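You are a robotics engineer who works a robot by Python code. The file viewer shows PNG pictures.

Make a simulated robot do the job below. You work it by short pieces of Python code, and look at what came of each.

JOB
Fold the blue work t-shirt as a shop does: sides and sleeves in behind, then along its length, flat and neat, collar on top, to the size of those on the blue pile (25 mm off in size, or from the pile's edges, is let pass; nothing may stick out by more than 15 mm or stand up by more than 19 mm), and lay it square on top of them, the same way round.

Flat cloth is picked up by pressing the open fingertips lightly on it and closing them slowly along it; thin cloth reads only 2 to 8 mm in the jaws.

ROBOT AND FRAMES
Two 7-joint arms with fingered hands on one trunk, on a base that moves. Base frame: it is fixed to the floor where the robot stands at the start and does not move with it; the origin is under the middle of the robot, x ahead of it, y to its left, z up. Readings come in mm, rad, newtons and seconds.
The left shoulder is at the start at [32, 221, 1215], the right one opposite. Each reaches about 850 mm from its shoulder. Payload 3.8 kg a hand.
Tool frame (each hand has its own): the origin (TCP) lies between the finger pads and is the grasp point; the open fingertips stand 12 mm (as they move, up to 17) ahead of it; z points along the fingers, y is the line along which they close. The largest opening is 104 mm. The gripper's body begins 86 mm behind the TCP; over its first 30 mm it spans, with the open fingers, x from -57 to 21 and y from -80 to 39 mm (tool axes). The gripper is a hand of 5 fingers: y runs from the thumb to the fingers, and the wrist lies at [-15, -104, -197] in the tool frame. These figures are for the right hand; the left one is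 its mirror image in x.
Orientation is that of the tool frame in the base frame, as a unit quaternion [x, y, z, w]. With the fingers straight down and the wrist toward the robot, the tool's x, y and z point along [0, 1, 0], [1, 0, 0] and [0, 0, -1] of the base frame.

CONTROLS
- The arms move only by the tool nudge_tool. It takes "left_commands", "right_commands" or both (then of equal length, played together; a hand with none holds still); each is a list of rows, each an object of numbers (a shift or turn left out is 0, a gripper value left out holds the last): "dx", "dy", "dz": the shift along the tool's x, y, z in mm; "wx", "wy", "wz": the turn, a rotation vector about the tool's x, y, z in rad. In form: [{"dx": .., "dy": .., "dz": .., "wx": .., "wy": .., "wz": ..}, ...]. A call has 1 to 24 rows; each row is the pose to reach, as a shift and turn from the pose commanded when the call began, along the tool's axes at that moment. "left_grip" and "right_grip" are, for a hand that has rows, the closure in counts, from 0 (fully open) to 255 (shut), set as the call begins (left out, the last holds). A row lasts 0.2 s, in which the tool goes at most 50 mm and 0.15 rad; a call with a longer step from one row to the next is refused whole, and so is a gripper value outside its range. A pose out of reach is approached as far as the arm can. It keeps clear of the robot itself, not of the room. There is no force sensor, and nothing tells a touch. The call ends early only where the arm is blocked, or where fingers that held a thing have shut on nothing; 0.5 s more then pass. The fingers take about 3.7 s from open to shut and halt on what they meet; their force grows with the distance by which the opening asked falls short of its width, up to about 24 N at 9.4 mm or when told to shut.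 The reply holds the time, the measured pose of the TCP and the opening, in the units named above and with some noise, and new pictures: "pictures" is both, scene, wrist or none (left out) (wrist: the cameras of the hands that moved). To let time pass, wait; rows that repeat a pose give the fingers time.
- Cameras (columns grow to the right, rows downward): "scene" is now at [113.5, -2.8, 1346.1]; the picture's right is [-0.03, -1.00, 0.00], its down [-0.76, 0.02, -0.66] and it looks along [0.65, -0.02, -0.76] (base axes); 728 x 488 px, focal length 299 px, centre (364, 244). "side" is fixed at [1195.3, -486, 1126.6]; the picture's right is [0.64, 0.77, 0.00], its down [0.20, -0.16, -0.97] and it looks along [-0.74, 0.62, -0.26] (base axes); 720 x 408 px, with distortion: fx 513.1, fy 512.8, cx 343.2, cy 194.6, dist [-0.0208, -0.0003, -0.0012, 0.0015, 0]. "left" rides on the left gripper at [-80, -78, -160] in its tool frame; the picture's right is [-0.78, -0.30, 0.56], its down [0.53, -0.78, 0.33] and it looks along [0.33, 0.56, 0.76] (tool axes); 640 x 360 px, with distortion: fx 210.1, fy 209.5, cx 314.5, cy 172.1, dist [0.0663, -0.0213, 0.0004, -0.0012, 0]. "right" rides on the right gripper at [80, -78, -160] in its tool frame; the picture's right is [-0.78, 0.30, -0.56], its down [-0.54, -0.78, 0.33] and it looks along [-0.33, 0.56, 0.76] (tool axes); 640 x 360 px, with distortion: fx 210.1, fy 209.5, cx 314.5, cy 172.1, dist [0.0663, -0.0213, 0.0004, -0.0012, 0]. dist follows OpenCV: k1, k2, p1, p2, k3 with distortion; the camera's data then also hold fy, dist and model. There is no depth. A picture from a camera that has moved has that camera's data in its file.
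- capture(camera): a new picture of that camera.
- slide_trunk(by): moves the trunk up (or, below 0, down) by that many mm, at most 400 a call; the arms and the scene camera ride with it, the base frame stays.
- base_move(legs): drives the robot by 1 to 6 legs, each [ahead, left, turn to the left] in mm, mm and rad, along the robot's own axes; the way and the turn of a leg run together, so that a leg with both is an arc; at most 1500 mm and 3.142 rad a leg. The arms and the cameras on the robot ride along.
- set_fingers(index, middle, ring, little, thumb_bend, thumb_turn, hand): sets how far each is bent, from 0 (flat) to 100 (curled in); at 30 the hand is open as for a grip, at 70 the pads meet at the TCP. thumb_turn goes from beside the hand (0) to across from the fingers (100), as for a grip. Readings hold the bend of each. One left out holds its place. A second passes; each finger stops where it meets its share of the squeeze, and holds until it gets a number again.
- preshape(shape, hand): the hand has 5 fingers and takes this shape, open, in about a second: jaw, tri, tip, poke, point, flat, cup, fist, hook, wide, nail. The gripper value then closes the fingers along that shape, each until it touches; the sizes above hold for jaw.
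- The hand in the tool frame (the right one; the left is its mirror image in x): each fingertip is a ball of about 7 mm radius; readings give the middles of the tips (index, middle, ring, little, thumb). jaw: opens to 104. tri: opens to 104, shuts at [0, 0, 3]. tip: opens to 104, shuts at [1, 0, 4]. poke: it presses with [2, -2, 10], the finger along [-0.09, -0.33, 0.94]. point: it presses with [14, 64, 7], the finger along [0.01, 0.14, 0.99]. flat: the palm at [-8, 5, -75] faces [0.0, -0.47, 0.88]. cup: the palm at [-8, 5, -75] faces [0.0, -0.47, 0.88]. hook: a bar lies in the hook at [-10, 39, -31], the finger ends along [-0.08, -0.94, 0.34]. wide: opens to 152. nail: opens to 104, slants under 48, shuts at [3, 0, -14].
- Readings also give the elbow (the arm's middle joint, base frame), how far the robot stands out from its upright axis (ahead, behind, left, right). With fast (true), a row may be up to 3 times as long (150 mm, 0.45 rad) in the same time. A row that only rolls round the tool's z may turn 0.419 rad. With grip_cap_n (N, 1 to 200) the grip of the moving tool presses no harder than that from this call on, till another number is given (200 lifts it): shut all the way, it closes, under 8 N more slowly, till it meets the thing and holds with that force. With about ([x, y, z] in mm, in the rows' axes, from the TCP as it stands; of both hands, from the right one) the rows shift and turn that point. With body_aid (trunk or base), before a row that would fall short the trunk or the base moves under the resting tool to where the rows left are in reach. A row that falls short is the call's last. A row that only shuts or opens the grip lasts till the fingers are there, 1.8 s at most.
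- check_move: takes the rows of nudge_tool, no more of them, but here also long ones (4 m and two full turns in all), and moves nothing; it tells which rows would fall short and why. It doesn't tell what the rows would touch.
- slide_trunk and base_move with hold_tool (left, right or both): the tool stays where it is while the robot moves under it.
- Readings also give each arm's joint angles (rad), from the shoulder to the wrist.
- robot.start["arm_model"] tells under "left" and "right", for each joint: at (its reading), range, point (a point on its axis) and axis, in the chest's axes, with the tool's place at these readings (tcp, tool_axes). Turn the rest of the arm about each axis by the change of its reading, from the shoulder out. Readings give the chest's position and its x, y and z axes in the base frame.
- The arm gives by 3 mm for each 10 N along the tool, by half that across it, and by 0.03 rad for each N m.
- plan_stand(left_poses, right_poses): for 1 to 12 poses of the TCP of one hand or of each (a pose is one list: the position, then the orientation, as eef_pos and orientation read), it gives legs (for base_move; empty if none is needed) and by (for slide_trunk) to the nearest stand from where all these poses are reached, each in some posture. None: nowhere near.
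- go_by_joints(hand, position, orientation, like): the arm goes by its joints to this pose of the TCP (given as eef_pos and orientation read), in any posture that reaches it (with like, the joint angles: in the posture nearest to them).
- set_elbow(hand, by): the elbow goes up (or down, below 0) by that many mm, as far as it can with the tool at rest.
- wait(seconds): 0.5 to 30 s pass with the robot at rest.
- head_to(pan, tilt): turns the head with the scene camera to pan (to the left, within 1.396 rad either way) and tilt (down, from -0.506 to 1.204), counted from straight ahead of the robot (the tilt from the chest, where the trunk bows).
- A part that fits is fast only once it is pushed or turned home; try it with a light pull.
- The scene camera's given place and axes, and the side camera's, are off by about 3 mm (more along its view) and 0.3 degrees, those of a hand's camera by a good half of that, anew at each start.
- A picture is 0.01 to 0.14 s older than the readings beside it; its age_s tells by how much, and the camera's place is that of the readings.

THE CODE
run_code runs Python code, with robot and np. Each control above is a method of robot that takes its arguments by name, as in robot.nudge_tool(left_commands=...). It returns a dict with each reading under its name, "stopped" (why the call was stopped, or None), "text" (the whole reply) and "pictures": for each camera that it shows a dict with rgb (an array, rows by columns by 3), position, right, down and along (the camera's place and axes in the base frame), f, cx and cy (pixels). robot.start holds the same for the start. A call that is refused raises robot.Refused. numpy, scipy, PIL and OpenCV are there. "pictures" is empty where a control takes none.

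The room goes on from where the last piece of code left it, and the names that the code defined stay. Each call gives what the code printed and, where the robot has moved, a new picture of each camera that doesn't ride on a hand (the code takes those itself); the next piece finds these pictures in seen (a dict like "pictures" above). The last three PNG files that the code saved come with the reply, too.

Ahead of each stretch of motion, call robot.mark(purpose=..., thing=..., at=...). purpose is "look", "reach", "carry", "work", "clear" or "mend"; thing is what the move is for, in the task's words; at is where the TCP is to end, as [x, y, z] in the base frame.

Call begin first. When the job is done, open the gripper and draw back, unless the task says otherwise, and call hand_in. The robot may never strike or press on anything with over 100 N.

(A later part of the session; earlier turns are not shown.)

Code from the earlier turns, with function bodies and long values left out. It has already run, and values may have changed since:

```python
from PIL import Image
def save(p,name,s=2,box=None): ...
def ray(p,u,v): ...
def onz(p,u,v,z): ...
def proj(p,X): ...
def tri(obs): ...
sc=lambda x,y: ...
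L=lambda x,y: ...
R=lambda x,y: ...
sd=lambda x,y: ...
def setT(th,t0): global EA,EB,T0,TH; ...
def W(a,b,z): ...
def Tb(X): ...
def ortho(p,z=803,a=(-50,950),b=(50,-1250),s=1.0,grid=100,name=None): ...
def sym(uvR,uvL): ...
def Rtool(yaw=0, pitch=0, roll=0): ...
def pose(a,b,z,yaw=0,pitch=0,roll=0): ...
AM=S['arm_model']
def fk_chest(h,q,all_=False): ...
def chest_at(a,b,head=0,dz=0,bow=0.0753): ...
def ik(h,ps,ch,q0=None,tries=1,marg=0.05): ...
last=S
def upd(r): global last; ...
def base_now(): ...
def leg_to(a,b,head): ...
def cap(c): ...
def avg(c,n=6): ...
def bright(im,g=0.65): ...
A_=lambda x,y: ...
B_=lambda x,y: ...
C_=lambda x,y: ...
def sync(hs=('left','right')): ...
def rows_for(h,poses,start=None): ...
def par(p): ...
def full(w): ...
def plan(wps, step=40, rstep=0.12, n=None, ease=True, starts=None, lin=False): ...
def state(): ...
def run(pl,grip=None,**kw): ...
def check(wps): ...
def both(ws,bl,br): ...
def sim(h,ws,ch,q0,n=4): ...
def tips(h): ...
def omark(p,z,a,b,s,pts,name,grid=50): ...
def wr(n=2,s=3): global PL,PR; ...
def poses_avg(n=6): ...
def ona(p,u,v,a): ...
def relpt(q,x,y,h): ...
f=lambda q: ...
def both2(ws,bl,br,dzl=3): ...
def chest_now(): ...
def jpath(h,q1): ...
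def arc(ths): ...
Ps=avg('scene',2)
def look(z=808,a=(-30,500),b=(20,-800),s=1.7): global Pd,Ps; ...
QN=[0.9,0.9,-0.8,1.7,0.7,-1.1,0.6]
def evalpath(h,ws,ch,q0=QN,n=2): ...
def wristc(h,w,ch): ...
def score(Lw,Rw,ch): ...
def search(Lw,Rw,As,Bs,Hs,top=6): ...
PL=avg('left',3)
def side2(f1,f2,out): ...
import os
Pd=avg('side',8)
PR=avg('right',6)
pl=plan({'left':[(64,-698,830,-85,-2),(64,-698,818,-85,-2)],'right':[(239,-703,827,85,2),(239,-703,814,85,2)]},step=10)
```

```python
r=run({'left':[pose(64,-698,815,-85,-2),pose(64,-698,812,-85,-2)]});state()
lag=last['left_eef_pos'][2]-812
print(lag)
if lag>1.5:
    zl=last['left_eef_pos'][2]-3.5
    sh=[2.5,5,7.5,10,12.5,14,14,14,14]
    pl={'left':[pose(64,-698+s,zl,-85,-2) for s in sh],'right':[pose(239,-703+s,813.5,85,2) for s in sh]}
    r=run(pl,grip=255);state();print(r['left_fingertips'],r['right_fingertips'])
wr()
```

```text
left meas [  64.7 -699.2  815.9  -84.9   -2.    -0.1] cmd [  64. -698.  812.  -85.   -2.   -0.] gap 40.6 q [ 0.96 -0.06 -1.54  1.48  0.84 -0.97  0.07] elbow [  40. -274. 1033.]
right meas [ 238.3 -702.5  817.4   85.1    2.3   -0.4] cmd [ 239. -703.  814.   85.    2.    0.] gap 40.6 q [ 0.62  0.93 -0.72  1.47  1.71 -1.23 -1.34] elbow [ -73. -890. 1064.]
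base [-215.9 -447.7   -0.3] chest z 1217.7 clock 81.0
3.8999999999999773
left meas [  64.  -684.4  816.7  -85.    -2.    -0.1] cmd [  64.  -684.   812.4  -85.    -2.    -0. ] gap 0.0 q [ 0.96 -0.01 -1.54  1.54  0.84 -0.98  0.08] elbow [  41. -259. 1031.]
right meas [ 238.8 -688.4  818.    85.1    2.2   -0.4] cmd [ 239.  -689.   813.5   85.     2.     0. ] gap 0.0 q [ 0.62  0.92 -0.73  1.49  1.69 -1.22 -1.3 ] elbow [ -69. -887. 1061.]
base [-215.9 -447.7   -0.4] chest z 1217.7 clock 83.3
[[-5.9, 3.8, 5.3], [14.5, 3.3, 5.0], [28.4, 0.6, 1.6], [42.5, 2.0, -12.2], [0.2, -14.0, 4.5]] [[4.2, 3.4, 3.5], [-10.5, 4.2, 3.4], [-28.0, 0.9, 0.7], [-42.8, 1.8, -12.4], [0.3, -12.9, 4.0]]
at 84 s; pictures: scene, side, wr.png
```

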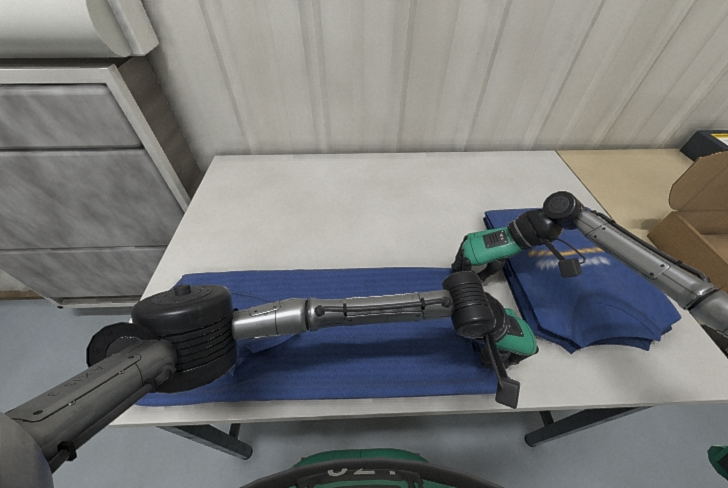

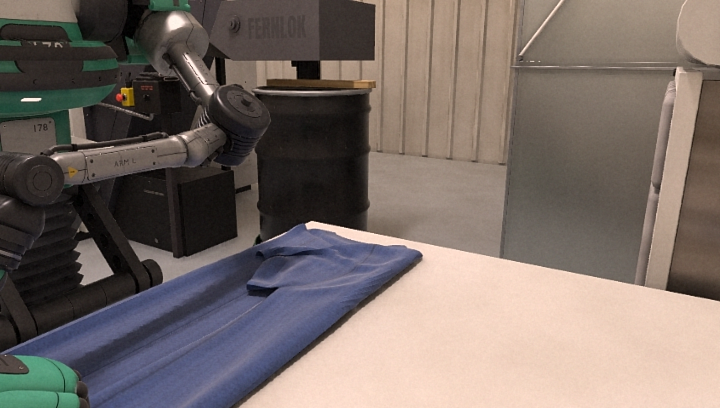

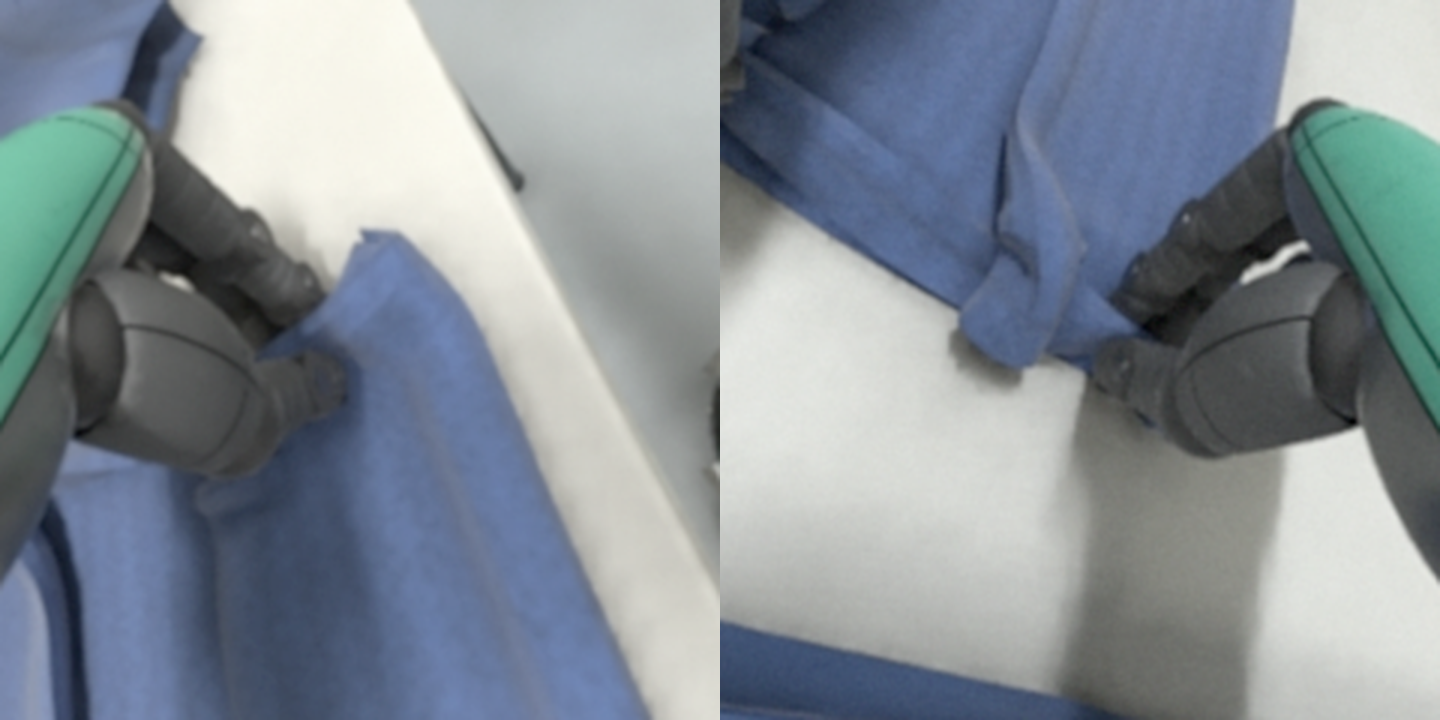

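```python
robot.mark(purpose='work',thing='blue work t-shirt: fold the hem up to the shoulders',at=list(map(float,W(240,-105,845))))
pl=plan({'left':[(64,-675,845,-85,-2),(65,-610,935,-85,0)],'right':[(239,-678,846,85,2),(241,-612,936,85,0)]},step=22)
r=run(pl);state()
PL=avg('left',2);PR=avg('right',2);Pd=avg('side',2)
save(bright(PL['rgb'],.7),'l.png',2);save(bright(PR['rgb'],.7),'r.png',2);save(bright(Pd['rgb']),'c.png',2)
```

```text
left meas [  67.1 -610.1  935.   -84.8   -0.1    0. ] cmd [  65. -610.  935.  -85.   -0.    0.] gap 0.0 q [ 1.07  0.25 -1.36  1.98  0.98 -1.19  0.14] elbow [  61. -183. 1064.]
right meas [ 240.9 -612.4  936.3   85.    -0.    -0.2] cmd [ 241. -612.  936.   85.   -0.    0.] gap 0.0 q [ 0.83  0.88 -0.76  1.74  1.61 -1.34 -0.89] elbow [ -36. -881. 1085.]
base [-215.9 -447.7   -0.3] chest z 1219.1 clock 85.8
at 86 s; pictures: scene, side, l.png, r.png, c.png
```

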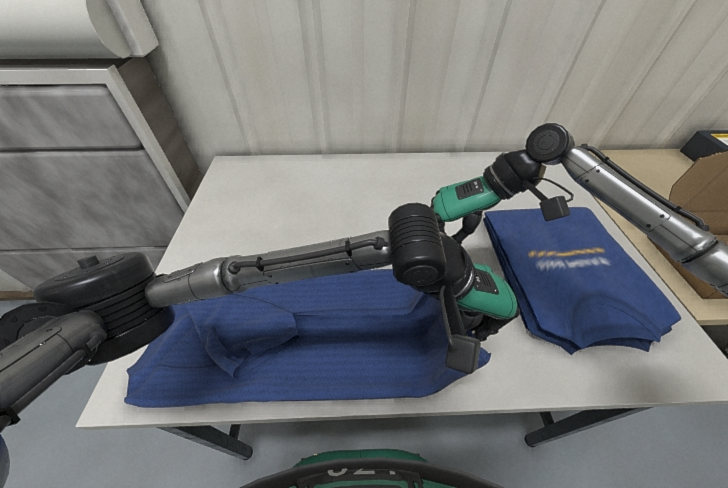

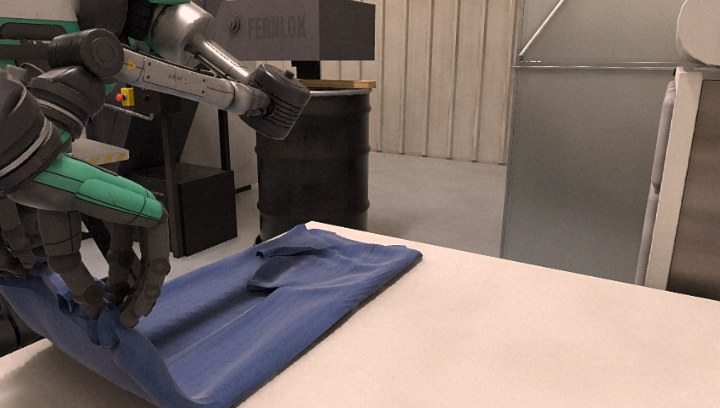

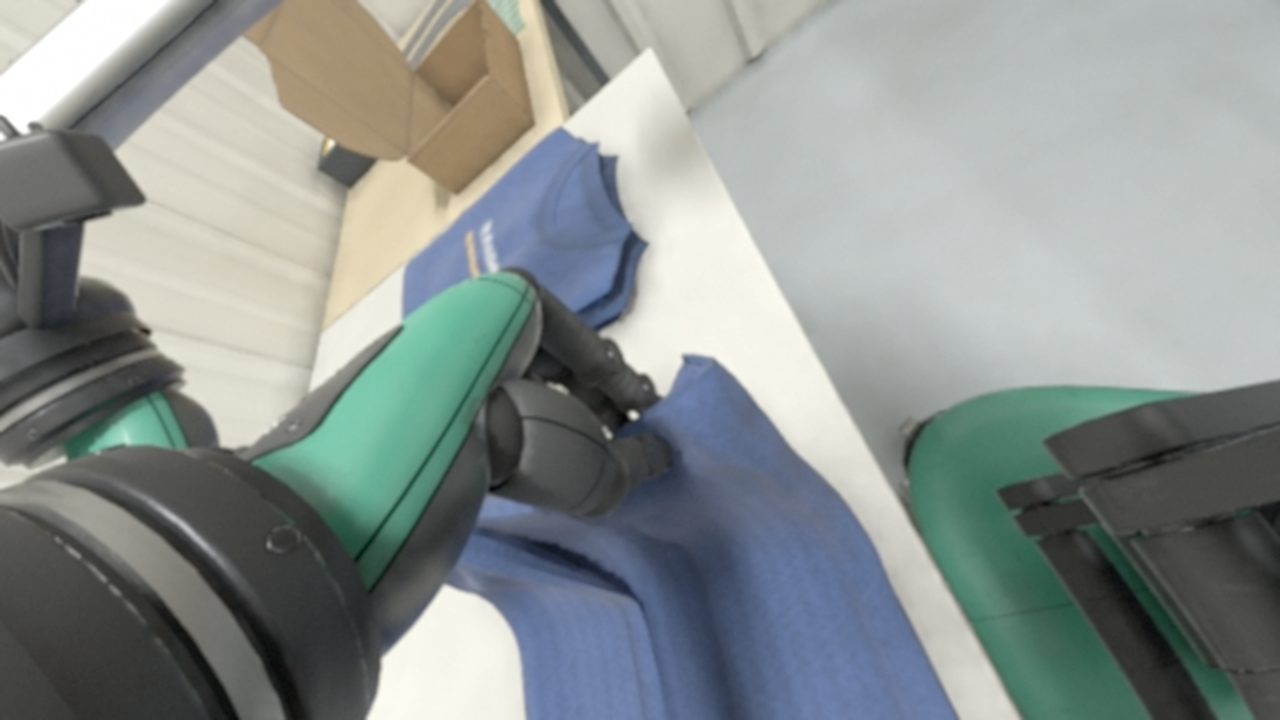

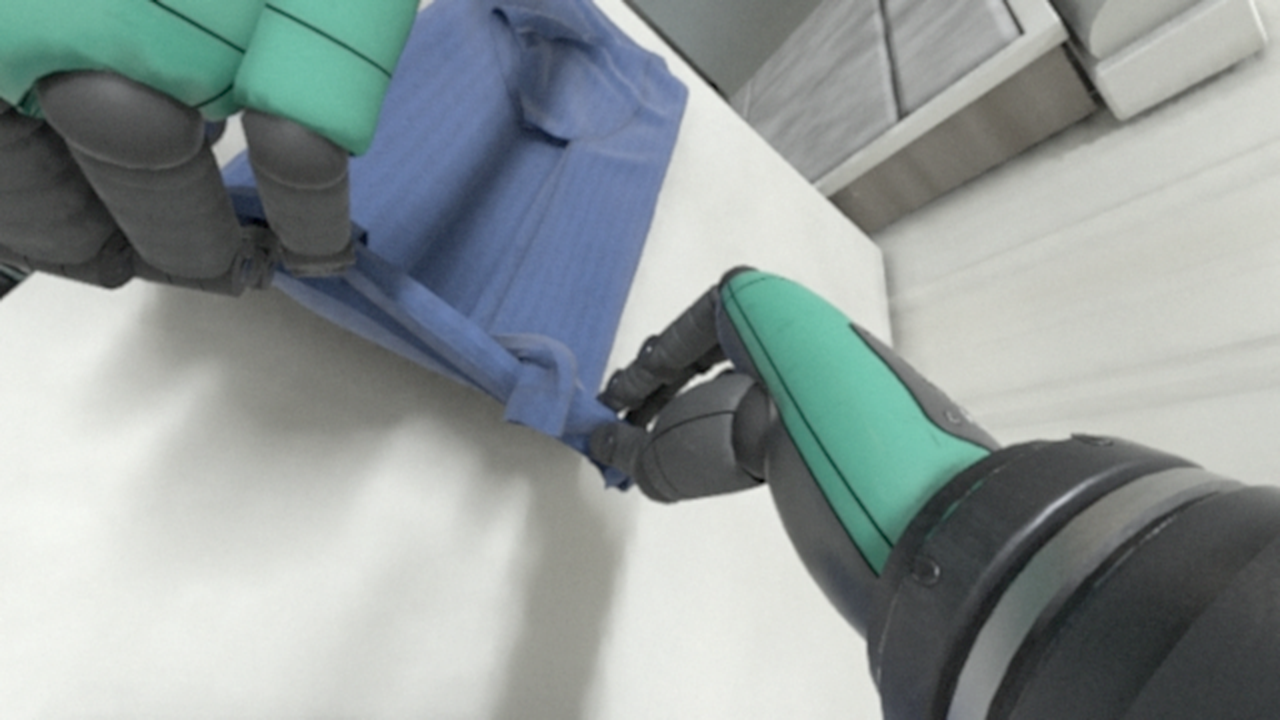

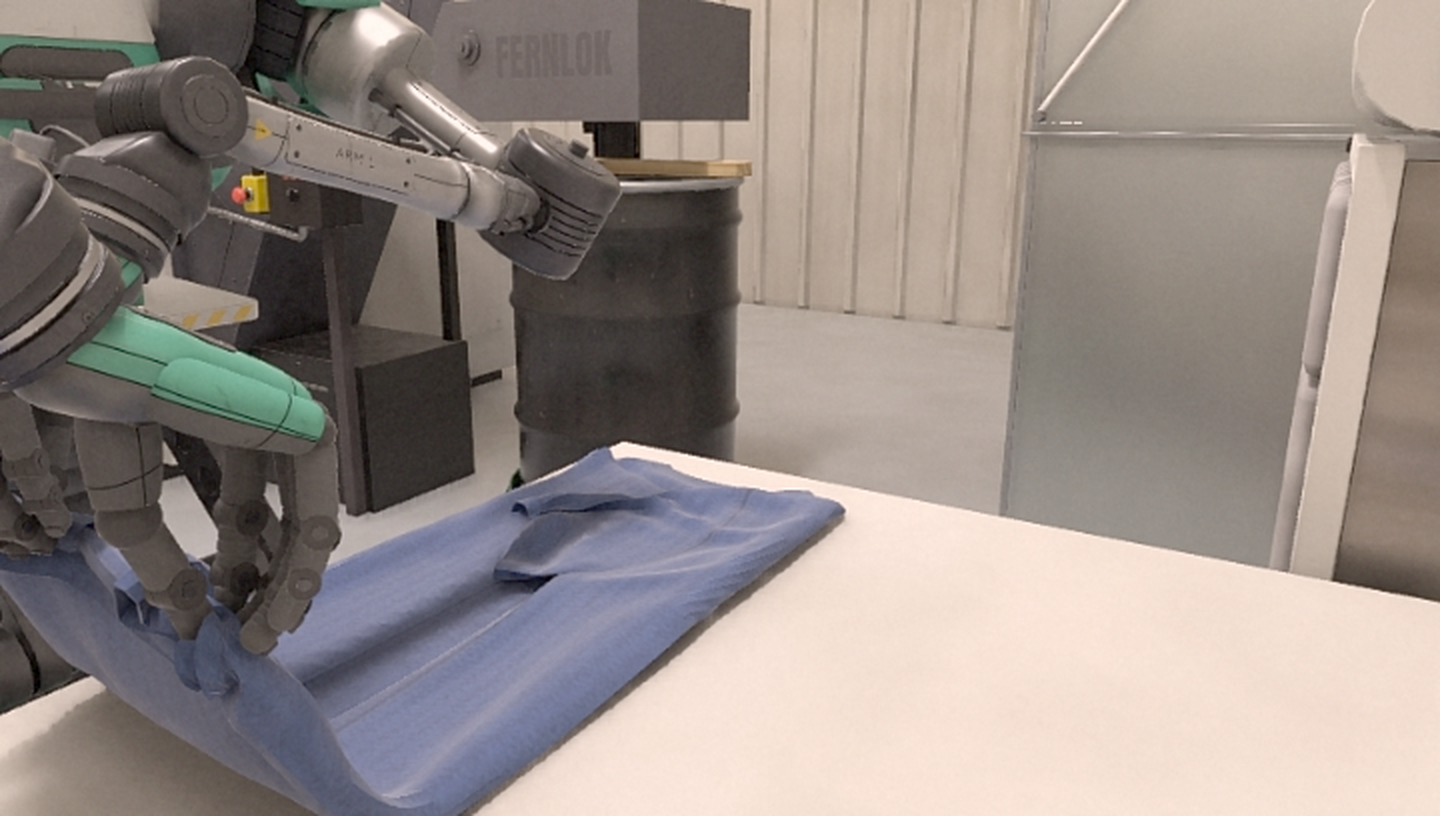

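```python
for st in ((-255,-320,28),):
    ch=chest_at(*st);print(st)
    q=sim('left',[(65,-400,1095,-85),(65,-250,980,-85),(65,-105,850,-85),(65,-50,845,-85),(60,-50,900,-20),(56,-70,880,45),(56,-75,822,78),(56,-200,1000,78),(56,-330,1180,78)],ch,[1.15,0.88,-0.77,2.2,1.7,-1.42,-0.04])
    q=sim('right',[(240,-400,1095,85),(240,-250,980,85),(240,-105,850,85),(240,-50,845,85),(260,-75,822,100),(260,-200,1000,100),(260,-330,1180,100)],ch,[1.29,0.34,-0.9,1.64,1.46,-1.51,-0.34])
pl=plan({'left':[(65,-505,1030,-85,0),(65,-400,1098,-85,0)],'right':[(241,-506,1031,85,0),(241,-400,1099,85,0)]},step=28)
r=run(pl);state()
PL=avg('left',2);PR=avg('right',2);Pd=avg('side',2)
save(bright(PL['rgb'],.7),'l.png',2);save(bright(PR['rgb'],.7),'r.png',2);save(bright(Pd['rgb']),'c.png',2)
```

```text
(-255, -320, 28)
   [  65. -400. 1095.  -85.    0.    0.] 0.0 [ 1.52 -0.04 -1.26  1.73  1.64 -1.27 -0.23]
   [  65. -250.  980.  -85.    0.    0.] 0.0 [ 1.28  0.43 -1.32  1.92  1.63 -1.21 -0.58]
   [  65. -105.  850.  -85.    0.    0.] 0.0 [ 1.07  0.71 -1.35  1.73  1.7  -1.15 -1.13]
   [ 65. -50. 845. -85.   0.   0.] 0.0 [ 1.07  0.77 -1.31  1.64  1.77 -1.21 -1.28]
   [ 60. -50. 900. -20.   0.   0.] 0.0 [ 0.95  1.03 -1.2   2.19  0.96 -0.95  0.32]
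   [ 56. -70. 880.  45.   0.   0.] 0.0 [ 0.76  0.63 -1.2   2.21  0.22 -1.8   1.51]
   [ 56. -75. 822.  78.   0.   0.] 0.0 [ 1.03  0.45 -1.56  1.92  0.48 -1.96  2.27]
   [  56. -200. 1000.   78.    0.    0.] 0.0 [ 1.83  0.04 -1.74  1.95  1.43 -1.96  2.73]
   [  56. -330. 1180.   78.    0.    0.] 0.0 [ 2.46 -0.32 -1.58  1.47  2.02 -1.96  2.54]
   [ 240. -400. 1095.   85.    0.    0.] 0.0 [ 0.48  0.84  0.23  2.04  1.49 -1.88 -0.44]
   [ 240. -250.  980.   85.    0.    0.] 0.0 [ 0.53  0.59 -0.23  1.95  1.1  -1.59 -0.41]
   [ 240. -105.  850.   85.    0.    0.] 0.0 [ 0.63  0.27 -0.54  1.48  0.8  -1.26 -0.49]
   [240. -50. 845.  85.   0.   0.] 0.0 [ 0.74  0.13 -0.6   1.28  0.75 -1.2  -0.49]
   [260. -75. 822. 100.   0.   0.] 0.0 [ 0.8   0.15 -0.57  1.08  0.97 -1.24 -0.9 ]
   [ 260. -200. 1000.  100.    0.    0.] 0.0 [ 0.79  0.46 -0.35  1.67  1.17 -1.68 -0.66]
   [ 260. -330. 1180.  100.    0.    0.] 0.0 [ 1.09  0.78 -0.23  1.71  1.61 -1.96 -0.51]
left meas [  67.8 -400.4 1098.2  -84.8   -0.3   -0.2] cmd [  65. -400. 1098.  -85.   -0.    0.] gap 0.0 q [ 1.18  0.88 -0.8   2.4   1.7  -1.41 -0.04] elbow [   5.  -13. 1143.]
right meas [ 240.7 -400.4 1098.8   85.     0.3   -0. ] cmd [ 241. -400. 1099.   85.   -0.    0.] gap 0.0 q [ 1.3   0.34 -0.9   1.63  1.47 -1.5  -0.35] elbow [  84. -744. 1136.]
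base [-215.9 -447.7   -0.3] chest z 1217.8 clock 89.3
at 90 s; pictures: scene, side, l.png, r.png, c.png
```

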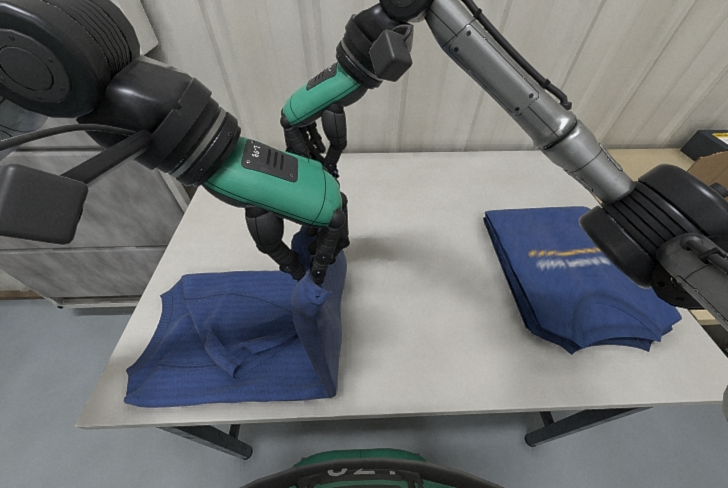

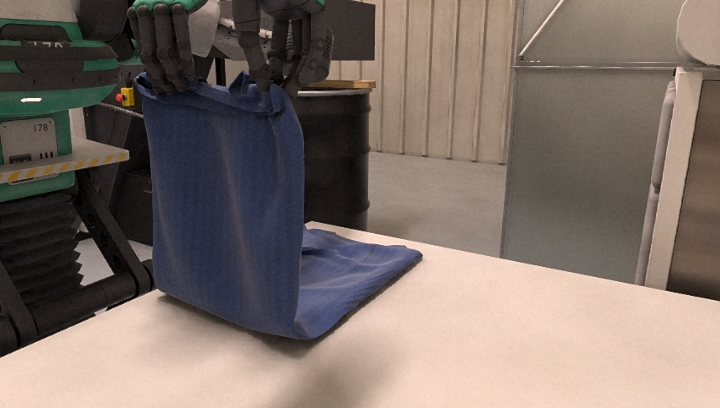

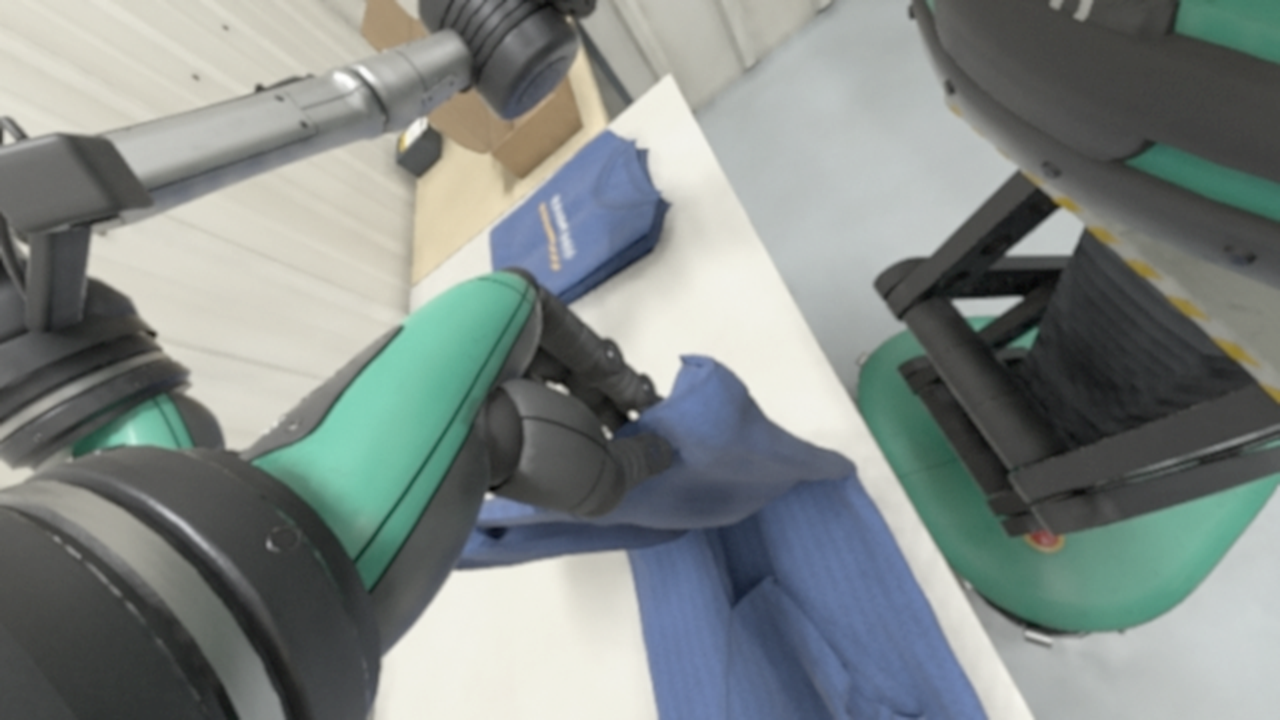

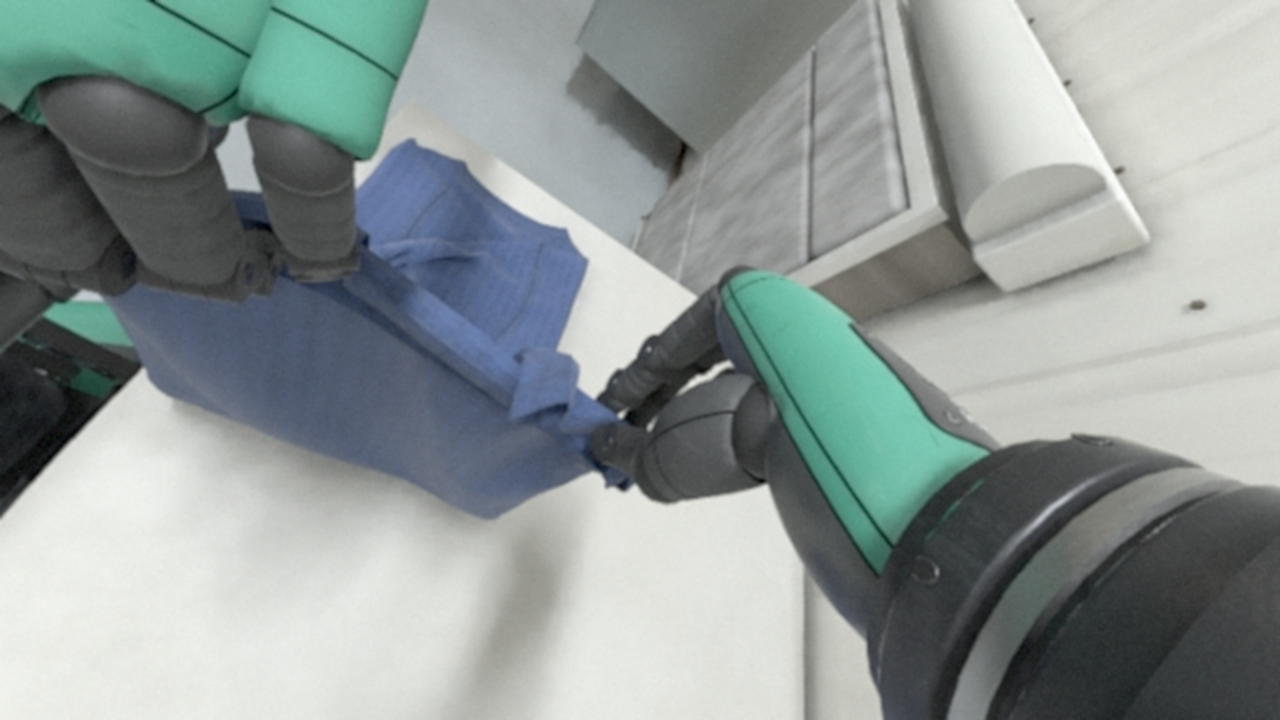

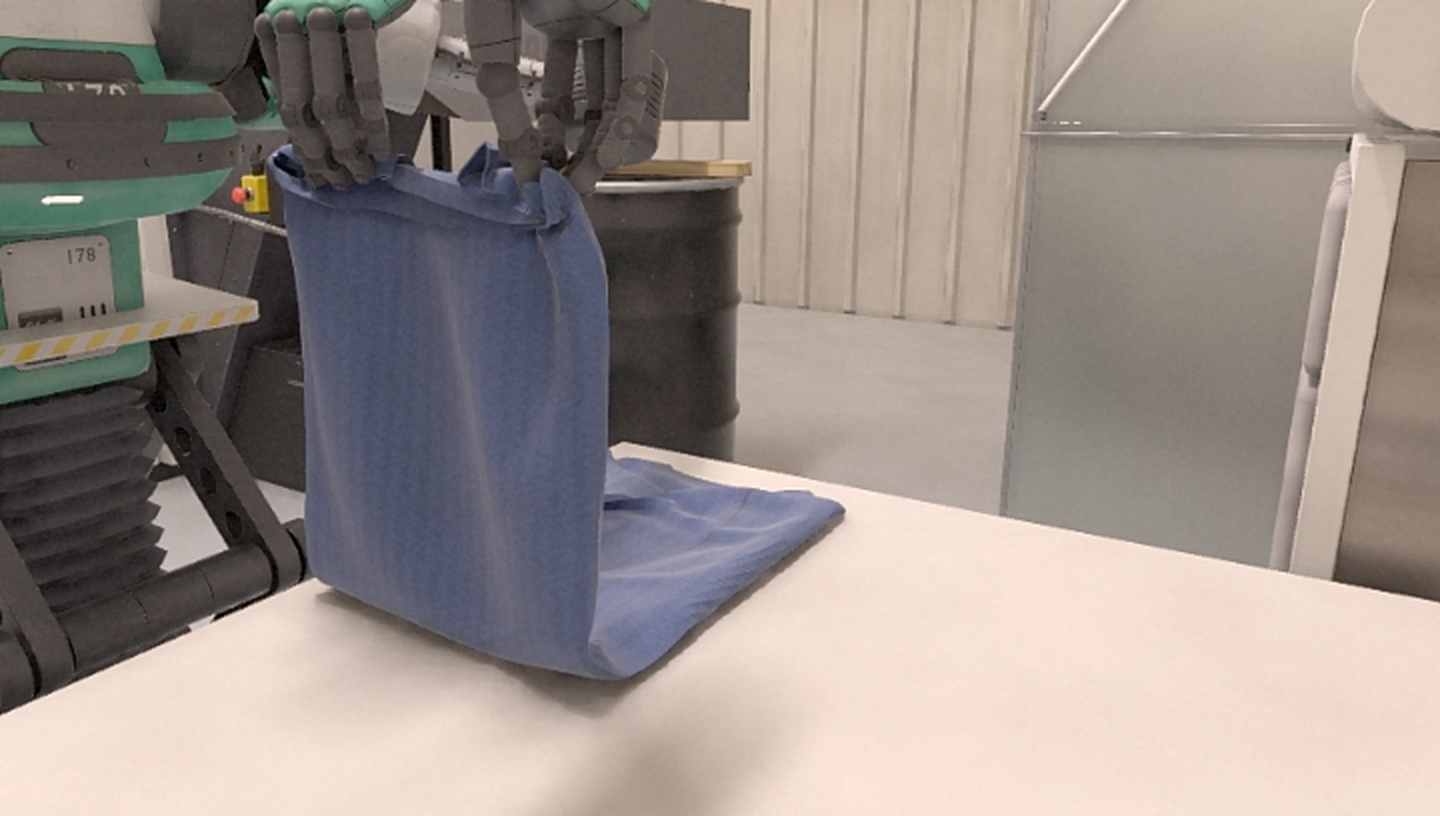

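```python
def ev(h,ws,ch,q0):
    e,m,o=evalpath(h,ws,ch,q0=q0)
    lo,hi=np.array(AM[h]['range']).T
    Q=np.array([x[0] for x in o]);M=np.minimum(Q-lo,hi-Q)
    return f"e{e:.0f} m{m:.2f} j{np.unravel_index(M.argmin(),M.shape)[1]+1}@{np.unravel_index(M.argmin(),M.shape)[0]}"
for st in ((-255,-380,40),(-255,-420,48),(-255,-470,55),(-265,-400,55),(-255,-500,65),(-255,-440,65)):
    ch=chest_at(*st)
    print(st,'down L',ev('left',[(65,-400,1095,-85),(65,-250,980,-85),(65,-105,850,-85),(65,-50,845,-85)],ch,[1.4,0.2,-1.2,1.9,1.7,-1.3,-0.3]),
     '| R',ev('right',[(240,-400,1095,85),(240,-250,980,85),(240,-105,850,85),(240,-50,845,85)],ch,QN),
     '|| lift L',ev('left',[(56,-75,822,76),(56,-170,1000,76,15),(56,-270,1170,76,25)],ch,QN),
     '| R',ev('right',[(260,-75,822,100),(260,-170,1000,100,15),(260,-270,1170,100,25)],ch,QN))
```

```text
(-255, -380, 40) down L e0 m0.35 j2@0 | R e0 m0.15 j6@0 || lift L e0 m0.05 j6@1 | R e0 m0.63 j4@2
(-255, -420, 48) down L e0 m0.30 j2@0 | R e0 m0.05 j6@0 || lift L e0 m0.05 j6@1 | R e0 m0.48 j5@2
(-255, -470, 55) down L e10 m0.16 j4@3 | R e0 m0.05 j6@0 || lift L e73 m0.05 j2@2 | R e0 m0.45 j5@2
(-265, -400, 55) down L e0 m0.10 j2@0 | R e0 m0.05 j6@0 || lift L e20 m0.05 j6@1 | R e0 m0.17 j5@2
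(-255, -500, 65) down L e46 m0.05 j2@2 | R e0 m0.05 j6@0 || lift L e0 m0.05 j6@1 | R e0 m0.34 j5@2
(-255, -440, 65) down L e23 m0.05 j2@0 | R e0 m0.05 j6@0 || lift L e17 m0.05 j6@1 | R e0 m0.20 j5@2
at 90 s; pictures: none, as the robot has not moved
```

```python
for st in ((-255,-360,35),(-255,-380,40),(-255,-400,45)):
    ch=chest_at(*st);print(st)
    sim('left',[(56,-75,822,76),(56,-110,900,76,15),(56,-150,1000,76,32),(56,-200,1180,76,50)],ch,QN)
    sim('right',[(260,-75,822,100),(260,-110,900,100,15),(260,-150,1000,100,32),(260,-200,1180,100,50)],ch,QN)
```

```text
(-255, -360, 35)
   [ 56. -75. 822.  76.   0.   0.] 0.0 [ 0.74  0.39 -1.24  1.86  0.13 -1.92  1.83]
   [  56. -110.  900.   76.   15.    0.] 0.0 [ 1.61  0.15 -1.99  1.94  0.88 -1.96  2.55]
   [  56. -150. 1000.   76.   32.    0.] 0.0 [ 2.11 -0.26 -2.1   1.92  1.38 -1.96  2.76]
   [  56. -200. 1180.   76.   50.    0.] 16.2 [ 2.76 -0.35 -1.9   1.91  1.69 -1.96  2.49]
   [260. -75. 822. 100.   0.   0.] 0.0 [ 0.97  0.39 -0.97  1.09  1.3  -1.01 -0.73]
   [ 260. -110.  900.  100.   15.    0.] 0.0 [ 0.83  0.63 -0.78  1.44  1.5  -0.96 -0.78]
   [ 260. -150. 1000.  100.   32.    0.] 0.0 [ 0.66  0.8  -0.51  1.67  1.81 -0.92 -0.9 ]
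   [ 260. -200. 1180.  100.   50.    0.] 0.0 [ 0.63  0.9  -0.18  1.82  2.1  -0.94 -0.84]
(-255, -380, 40)
   [ 56. -75. 822.  76.   0.   0.] 0.0 [ 0.74  0.33 -1.22  1.79  0.09 -1.86  1.73]
   [  56. -110.  900.   76.   15.    0.] 0.0 [ 1.53  0.15 -1.93  1.89  0.74 -1.96  2.4 ]
   [  56. -150. 1000.   76.   32.    0.] 0.0 [ 2.07 -0.25 -2.09  1.91  1.27 -1.96  2.69]
   [  56. -200. 1180.   76.   50.    0.] 12.8 [ 2.72 -0.35 -1.88  1.9   1.59 -1.96  2.46]
   [260. -75. 822. 100.   0.   0.] 0.0 [ 0.92  0.44 -0.89  1.14  1.26 -1.02 -0.69]
   [ 260. -110.  900.  100.   15.    0.] 0.0 [ 0.76  0.68 -0.7   1.48  1.46 -0.95 -0.74]
   [ 260. -150. 1000.  100.   32.    0.] 0.0 [ 0.56  0.84 -0.41  1.71  1.77 -0.89 -0.86]
   [ 260. -200. 1180.  100.   50.    0.] 0.0 [ 0.51  0.93 -0.05  1.87  2.07 -0.92 -0.8 ]
(-255, -400, 45)
   [ 56. -75. 822.  76.   0.   0.] 0.0 [ 0.71  0.25 -1.17  1.71  0.03 -1.8   1.6 ]
   [  56. -110.  900.   76.   15.    0.] 0.0 [ 0.49  0.03 -1.06  1.84 -0.58 -1.96  1.32]
   [  56. -150. 1000.   76.   32.    0.] 0.0 [ 0.38 -0.19 -1.12  1.89 -1.15 -1.96  1.05]
   [  56. -200. 1180.   76.   50.    0.] 23.2 [ 0.59 -0.35 -1.25  1.95 -1.44 -1.96  0.7 ]
   [260. -75. 822. 100.   0.   0.] 0.0 [ 0.91  0.52 -0.89  1.17  1.27 -0.98 -0.64]
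   [ 260. -110.  900.  100.   15.    0.] 0.0 [ 0.74  0.77 -0.7   1.52  1.49 -0.89 -0.69]
   [ 260. -150. 1000.  100.   32.    0.] 0.0 [ 0.5   0.95 -0.39  1.75  1.83 -0.8  -0.84]
   [ 260. -200. 1180.  100.   50.    0.] 0.0 [ 0.37  1.04  0.04  1.91  2.14 -0.83 -0.82]
at 90 s; pictures: none, as the robot has not moved
```

```python
def pair(ca,cb,z,face,pitch=0,half=100,toe=12):
    f=np.radians(face);lx,ly=-np.sin(f),np.cos(f)
    return (ca+half*lx,cb+half*ly,z,face-toe,pitch),(ca-half*lx,cb-half*ly,z,face+toe,pitch)
seq=[pair(158,-75,822,90),pair(160,-110,900,86,-5),pair(165,-150,1000,76,-5),pair(175,-180,1100,62,0),pair(190,-180,1185,48,5)]
for st in ((-255,-380,40),(-255,-410,48)):
    ch=chest_at(*st);print(st)
    sim('left',[s[0] for s in seq],ch,QN)
    sim('right',[s[1] for s in seq],ch,QN)
```

```text
(-255, -380, 40)
   [ 58. -75. 822.  78.   0.   0.] 0.0 [ 0.68  0.28 -1.15  1.77  0.02 -1.88  1.69]
   [  60.24359497 -103.02435263  900.           74.           -5.            0.        ] 0.0 [ 1.08  0.35 -1.36  1.9   0.53 -1.96  1.9 ]
   [  67.97042737 -125.80781044 1000.           64.           -5.            0.        ] 0.0 [ 1.42  0.34 -1.4   1.99  0.87 -1.96  1.89]
   [  86.70524071 -133.05284372 1100.           50.            0.            0.        ] 0.0 [ 1.6   0.31 -1.29  1.99  0.97 -1.95  1.63]
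   [ 115.68551745 -113.08693936 1185.           36.            5.            0.        ] 0.0 [ 1.72  0.34 -1.18  1.89  1.02 -1.81  1.29]
   [258. -75. 822. 102.   0.   0.] 0.0 [ 0.91  0.42 -0.85  1.12  1.25 -1.05 -0.74]
   [ 259.75640503 -116.97564737  900.           98.           -5.            0.        ] 0.0 [ 0.95  0.59 -0.84  1.42  1.21 -1.24 -0.47]
   [ 262.02957263 -174.19218956 1000.           88.           -5.            0.        ] 0.0 [ 0.98  0.79 -0.72  1.72  1.25 -1.39 -0.18]
   [ 263.29475929 -226.94715628 1100.           74.            0.            0.        ] 0.0 [ 1.01  0.98 -0.55  1.95  1.31 -1.48  0.12]
   [ 264.31448255 -246.91306064 1185.           60.            5.            0.        ] 0.0 [ 1.16  1.01 -0.49  2.02  1.27 -1.61  0.4 ]
(-255, -410, 48)
   [ 58. -75. 822.  78.   0.   0.] 0.0 [ 0.75  0.2  -1.19  1.64  0.05 -1.78  1.61]
   [  60.24359497 -103.02435263  900.           74.           -5.            0.        ] 0.0 [ 0.82  0.16 -1.1   1.78  0.18 -1.96  1.5 ]
   [  67.97042737 -125.80781044 1000.           64.           -5.            0.        ] 0.0 [ 1.29  0.22 -1.28  1.87  0.7  -1.96  1.64]
   [  86.70524071 -133.05284372 1100.           50.            0.            0.        ] 0.0 [ 1.47  0.18 -1.18  1.88  0.8  -1.94  1.41]
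   [ 115.68551745 -113.08693936 1185.           36.            5.            0.        ] 0.0 [ 1.6   0.19 -1.07  1.76  0.88 -1.81  1.09]
   [258. -75. 822. 102.   0.   0.] 0.0 [ 0.89  0.57 -0.87  1.19  1.3  -0.99 -0.65]
   [ 259.75640503 -116.97564737  900.           98.           -5.            0.        ] 0.0 [ 0.94  0.74 -0.85  1.48  1.25 -1.17 -0.39]
   [ 262.02957263 -174.19218956 1000.           88.           -5.            0.        ] 0.0 [ 0.97  0.97 -0.74  1.78  1.3  -1.32 -0.09]
   [ 263.29475929 -226.94715628 1100.           74.            0.            0.        ] 0.0 [ 1.    1.19 -0.58  2.    1.38 -1.37  0.21]
   [ 264.31448255 -246.91306064 1185.           60.            5.            0.        ] 0.0 [ 1.16  1.22 -0.51  2.07  1.33 -1.53  0.48]
at 90 s; pictures: none, as the robot has not moved
```

```python
pl=plan({'left':[(65,-345,1062,-85,0),(64,-280,1000,-85,0)],'right':[(241,-347,1063,85,0),(242,-283,1001,85,0)]},step=24)
r=run(pl);state()
if not r.get('stopped'):
    lg=leg_to(-258,-385,40);print(lg)
    r=upd(robot.base_move(legs=[lg],hold_tool='both'));state()
Pd=avg('side',2);save(bright(Pd['rgb']),'c.png',2)
```

```text
left meas [  66.4 -279.9 1000.4  -84.9   -0.2   -0.2] cmd [  64. -280. 1000.  -85.   -0.    0.] gap 0.0 q [ 0.74  1.55 -0.73  2.47  1.9  -1.02 -0.68] elbow [-151.   67. 1209.]
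right meas [ 241.8 -283.1 1001.3   85.     0.3   -0.3] cmd [ 242. -283. 1001.   85.   -0.    0.] gap 0.0 q [ 1.22  0.07 -1.08  1.38  1.27 -1.29 -0.36] elbow [  85. -662. 1108.]
base [-215.9 -447.7   -0.3] chest z 1218.2 clock 92.7
[-18.68010178201322, 74.79041899862969, 0.7032909661567113]
left meas [  65.  -278.9 1000.4  -84.8   -0.2   -0.4] cmd [  64. -280. 1000.  -85.   -0.    0.] gap 0.0 q [ 1.17  0.17 -1.15  1.71  1.59 -1.48 -0.76] elbow [-190.   -4. 1094.]
right meas [ 240.2 -281.1 1001.6   85.3   -0.    -0.1] cmd [ 242. -283. 1001.   85.   -0.    0.] gap 0.0 q [ 0.75  1.32 -0.65  2.06  1.52 -1.06 -0.18] elbow [ 142. -696. 1161.]
base [-260.  -383.6   40.3] chest z 1218.9 clock 99.4
at 101 s; pictures: scene, side, c.png
```

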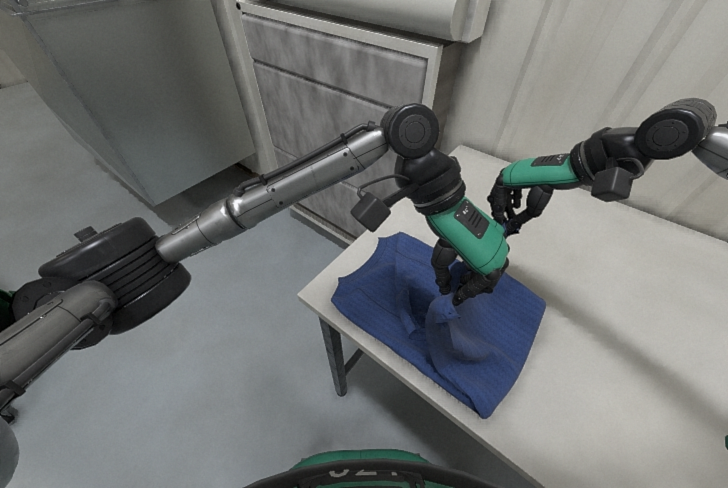

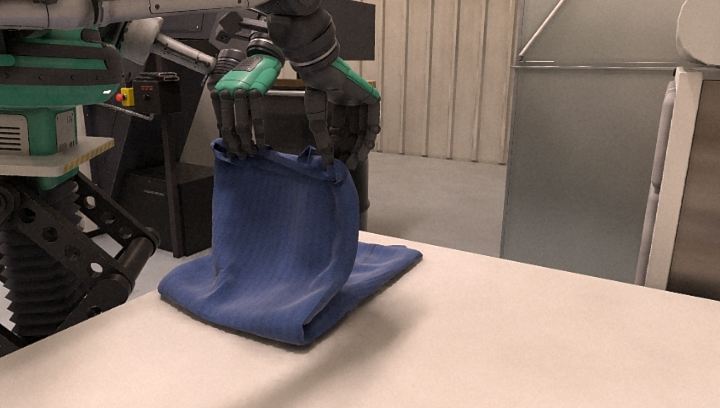

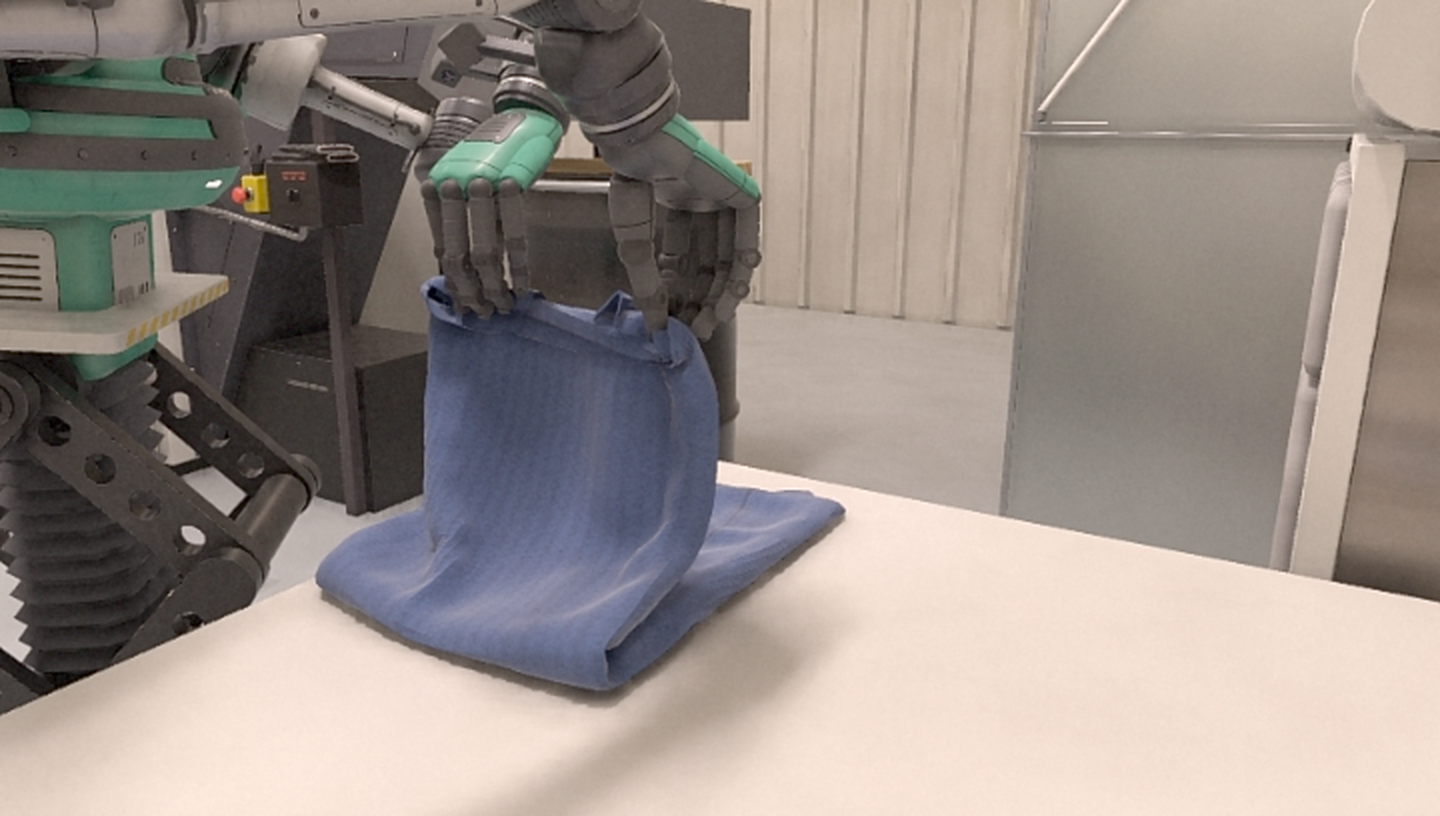

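```python
pl=plan({'left':[(63,-215,950,-85,0),(62,-150,897,-85,0),(62,-118,866,-85,0)],'right':[(244,-219,951,85,0),(246,-154,898,85,0),(246,-123,866,85,0)]},step=20)
r=run(pl);state()
def look2(z=815,a=(-30,400),b=(40,-480),s=2.4,box=(120,170,480,380)):
    global Ps,Pd
    Pd=avg('side',3);save(bright(Pd['rgb']),'c.png',4,box)
    Ps=avg('scene',4);omark(Ps,z,a,b,s,[],'a.png')
look2();wr()
```

```text
left meas [  61.4 -116.1  866.2  -85.    -0.3   -0.4] cmd [  62. -118.  866.  -85.   -0.    0.] gap 0.0 q [ 1.01  0.4  -1.13  1.43  1.59 -1.47 -1.31] elbow [-259.   24. 1060.]
right meas [ 243.  -120.3  866.4   85.2    0.     0.1] cmd [ 246. -123.  866.   85.   -0.    0.] gap 0.0 q [ 0.85  0.68 -0.91  1.55  1.09 -1.   -0.17] elbow [ 151. -540. 1057.]
base [-260.1 -383.6   40.3] chest z 1218.8 clock 106.9
at 107 s; pictures: scene, side, c.png, a.png, wr.png
```

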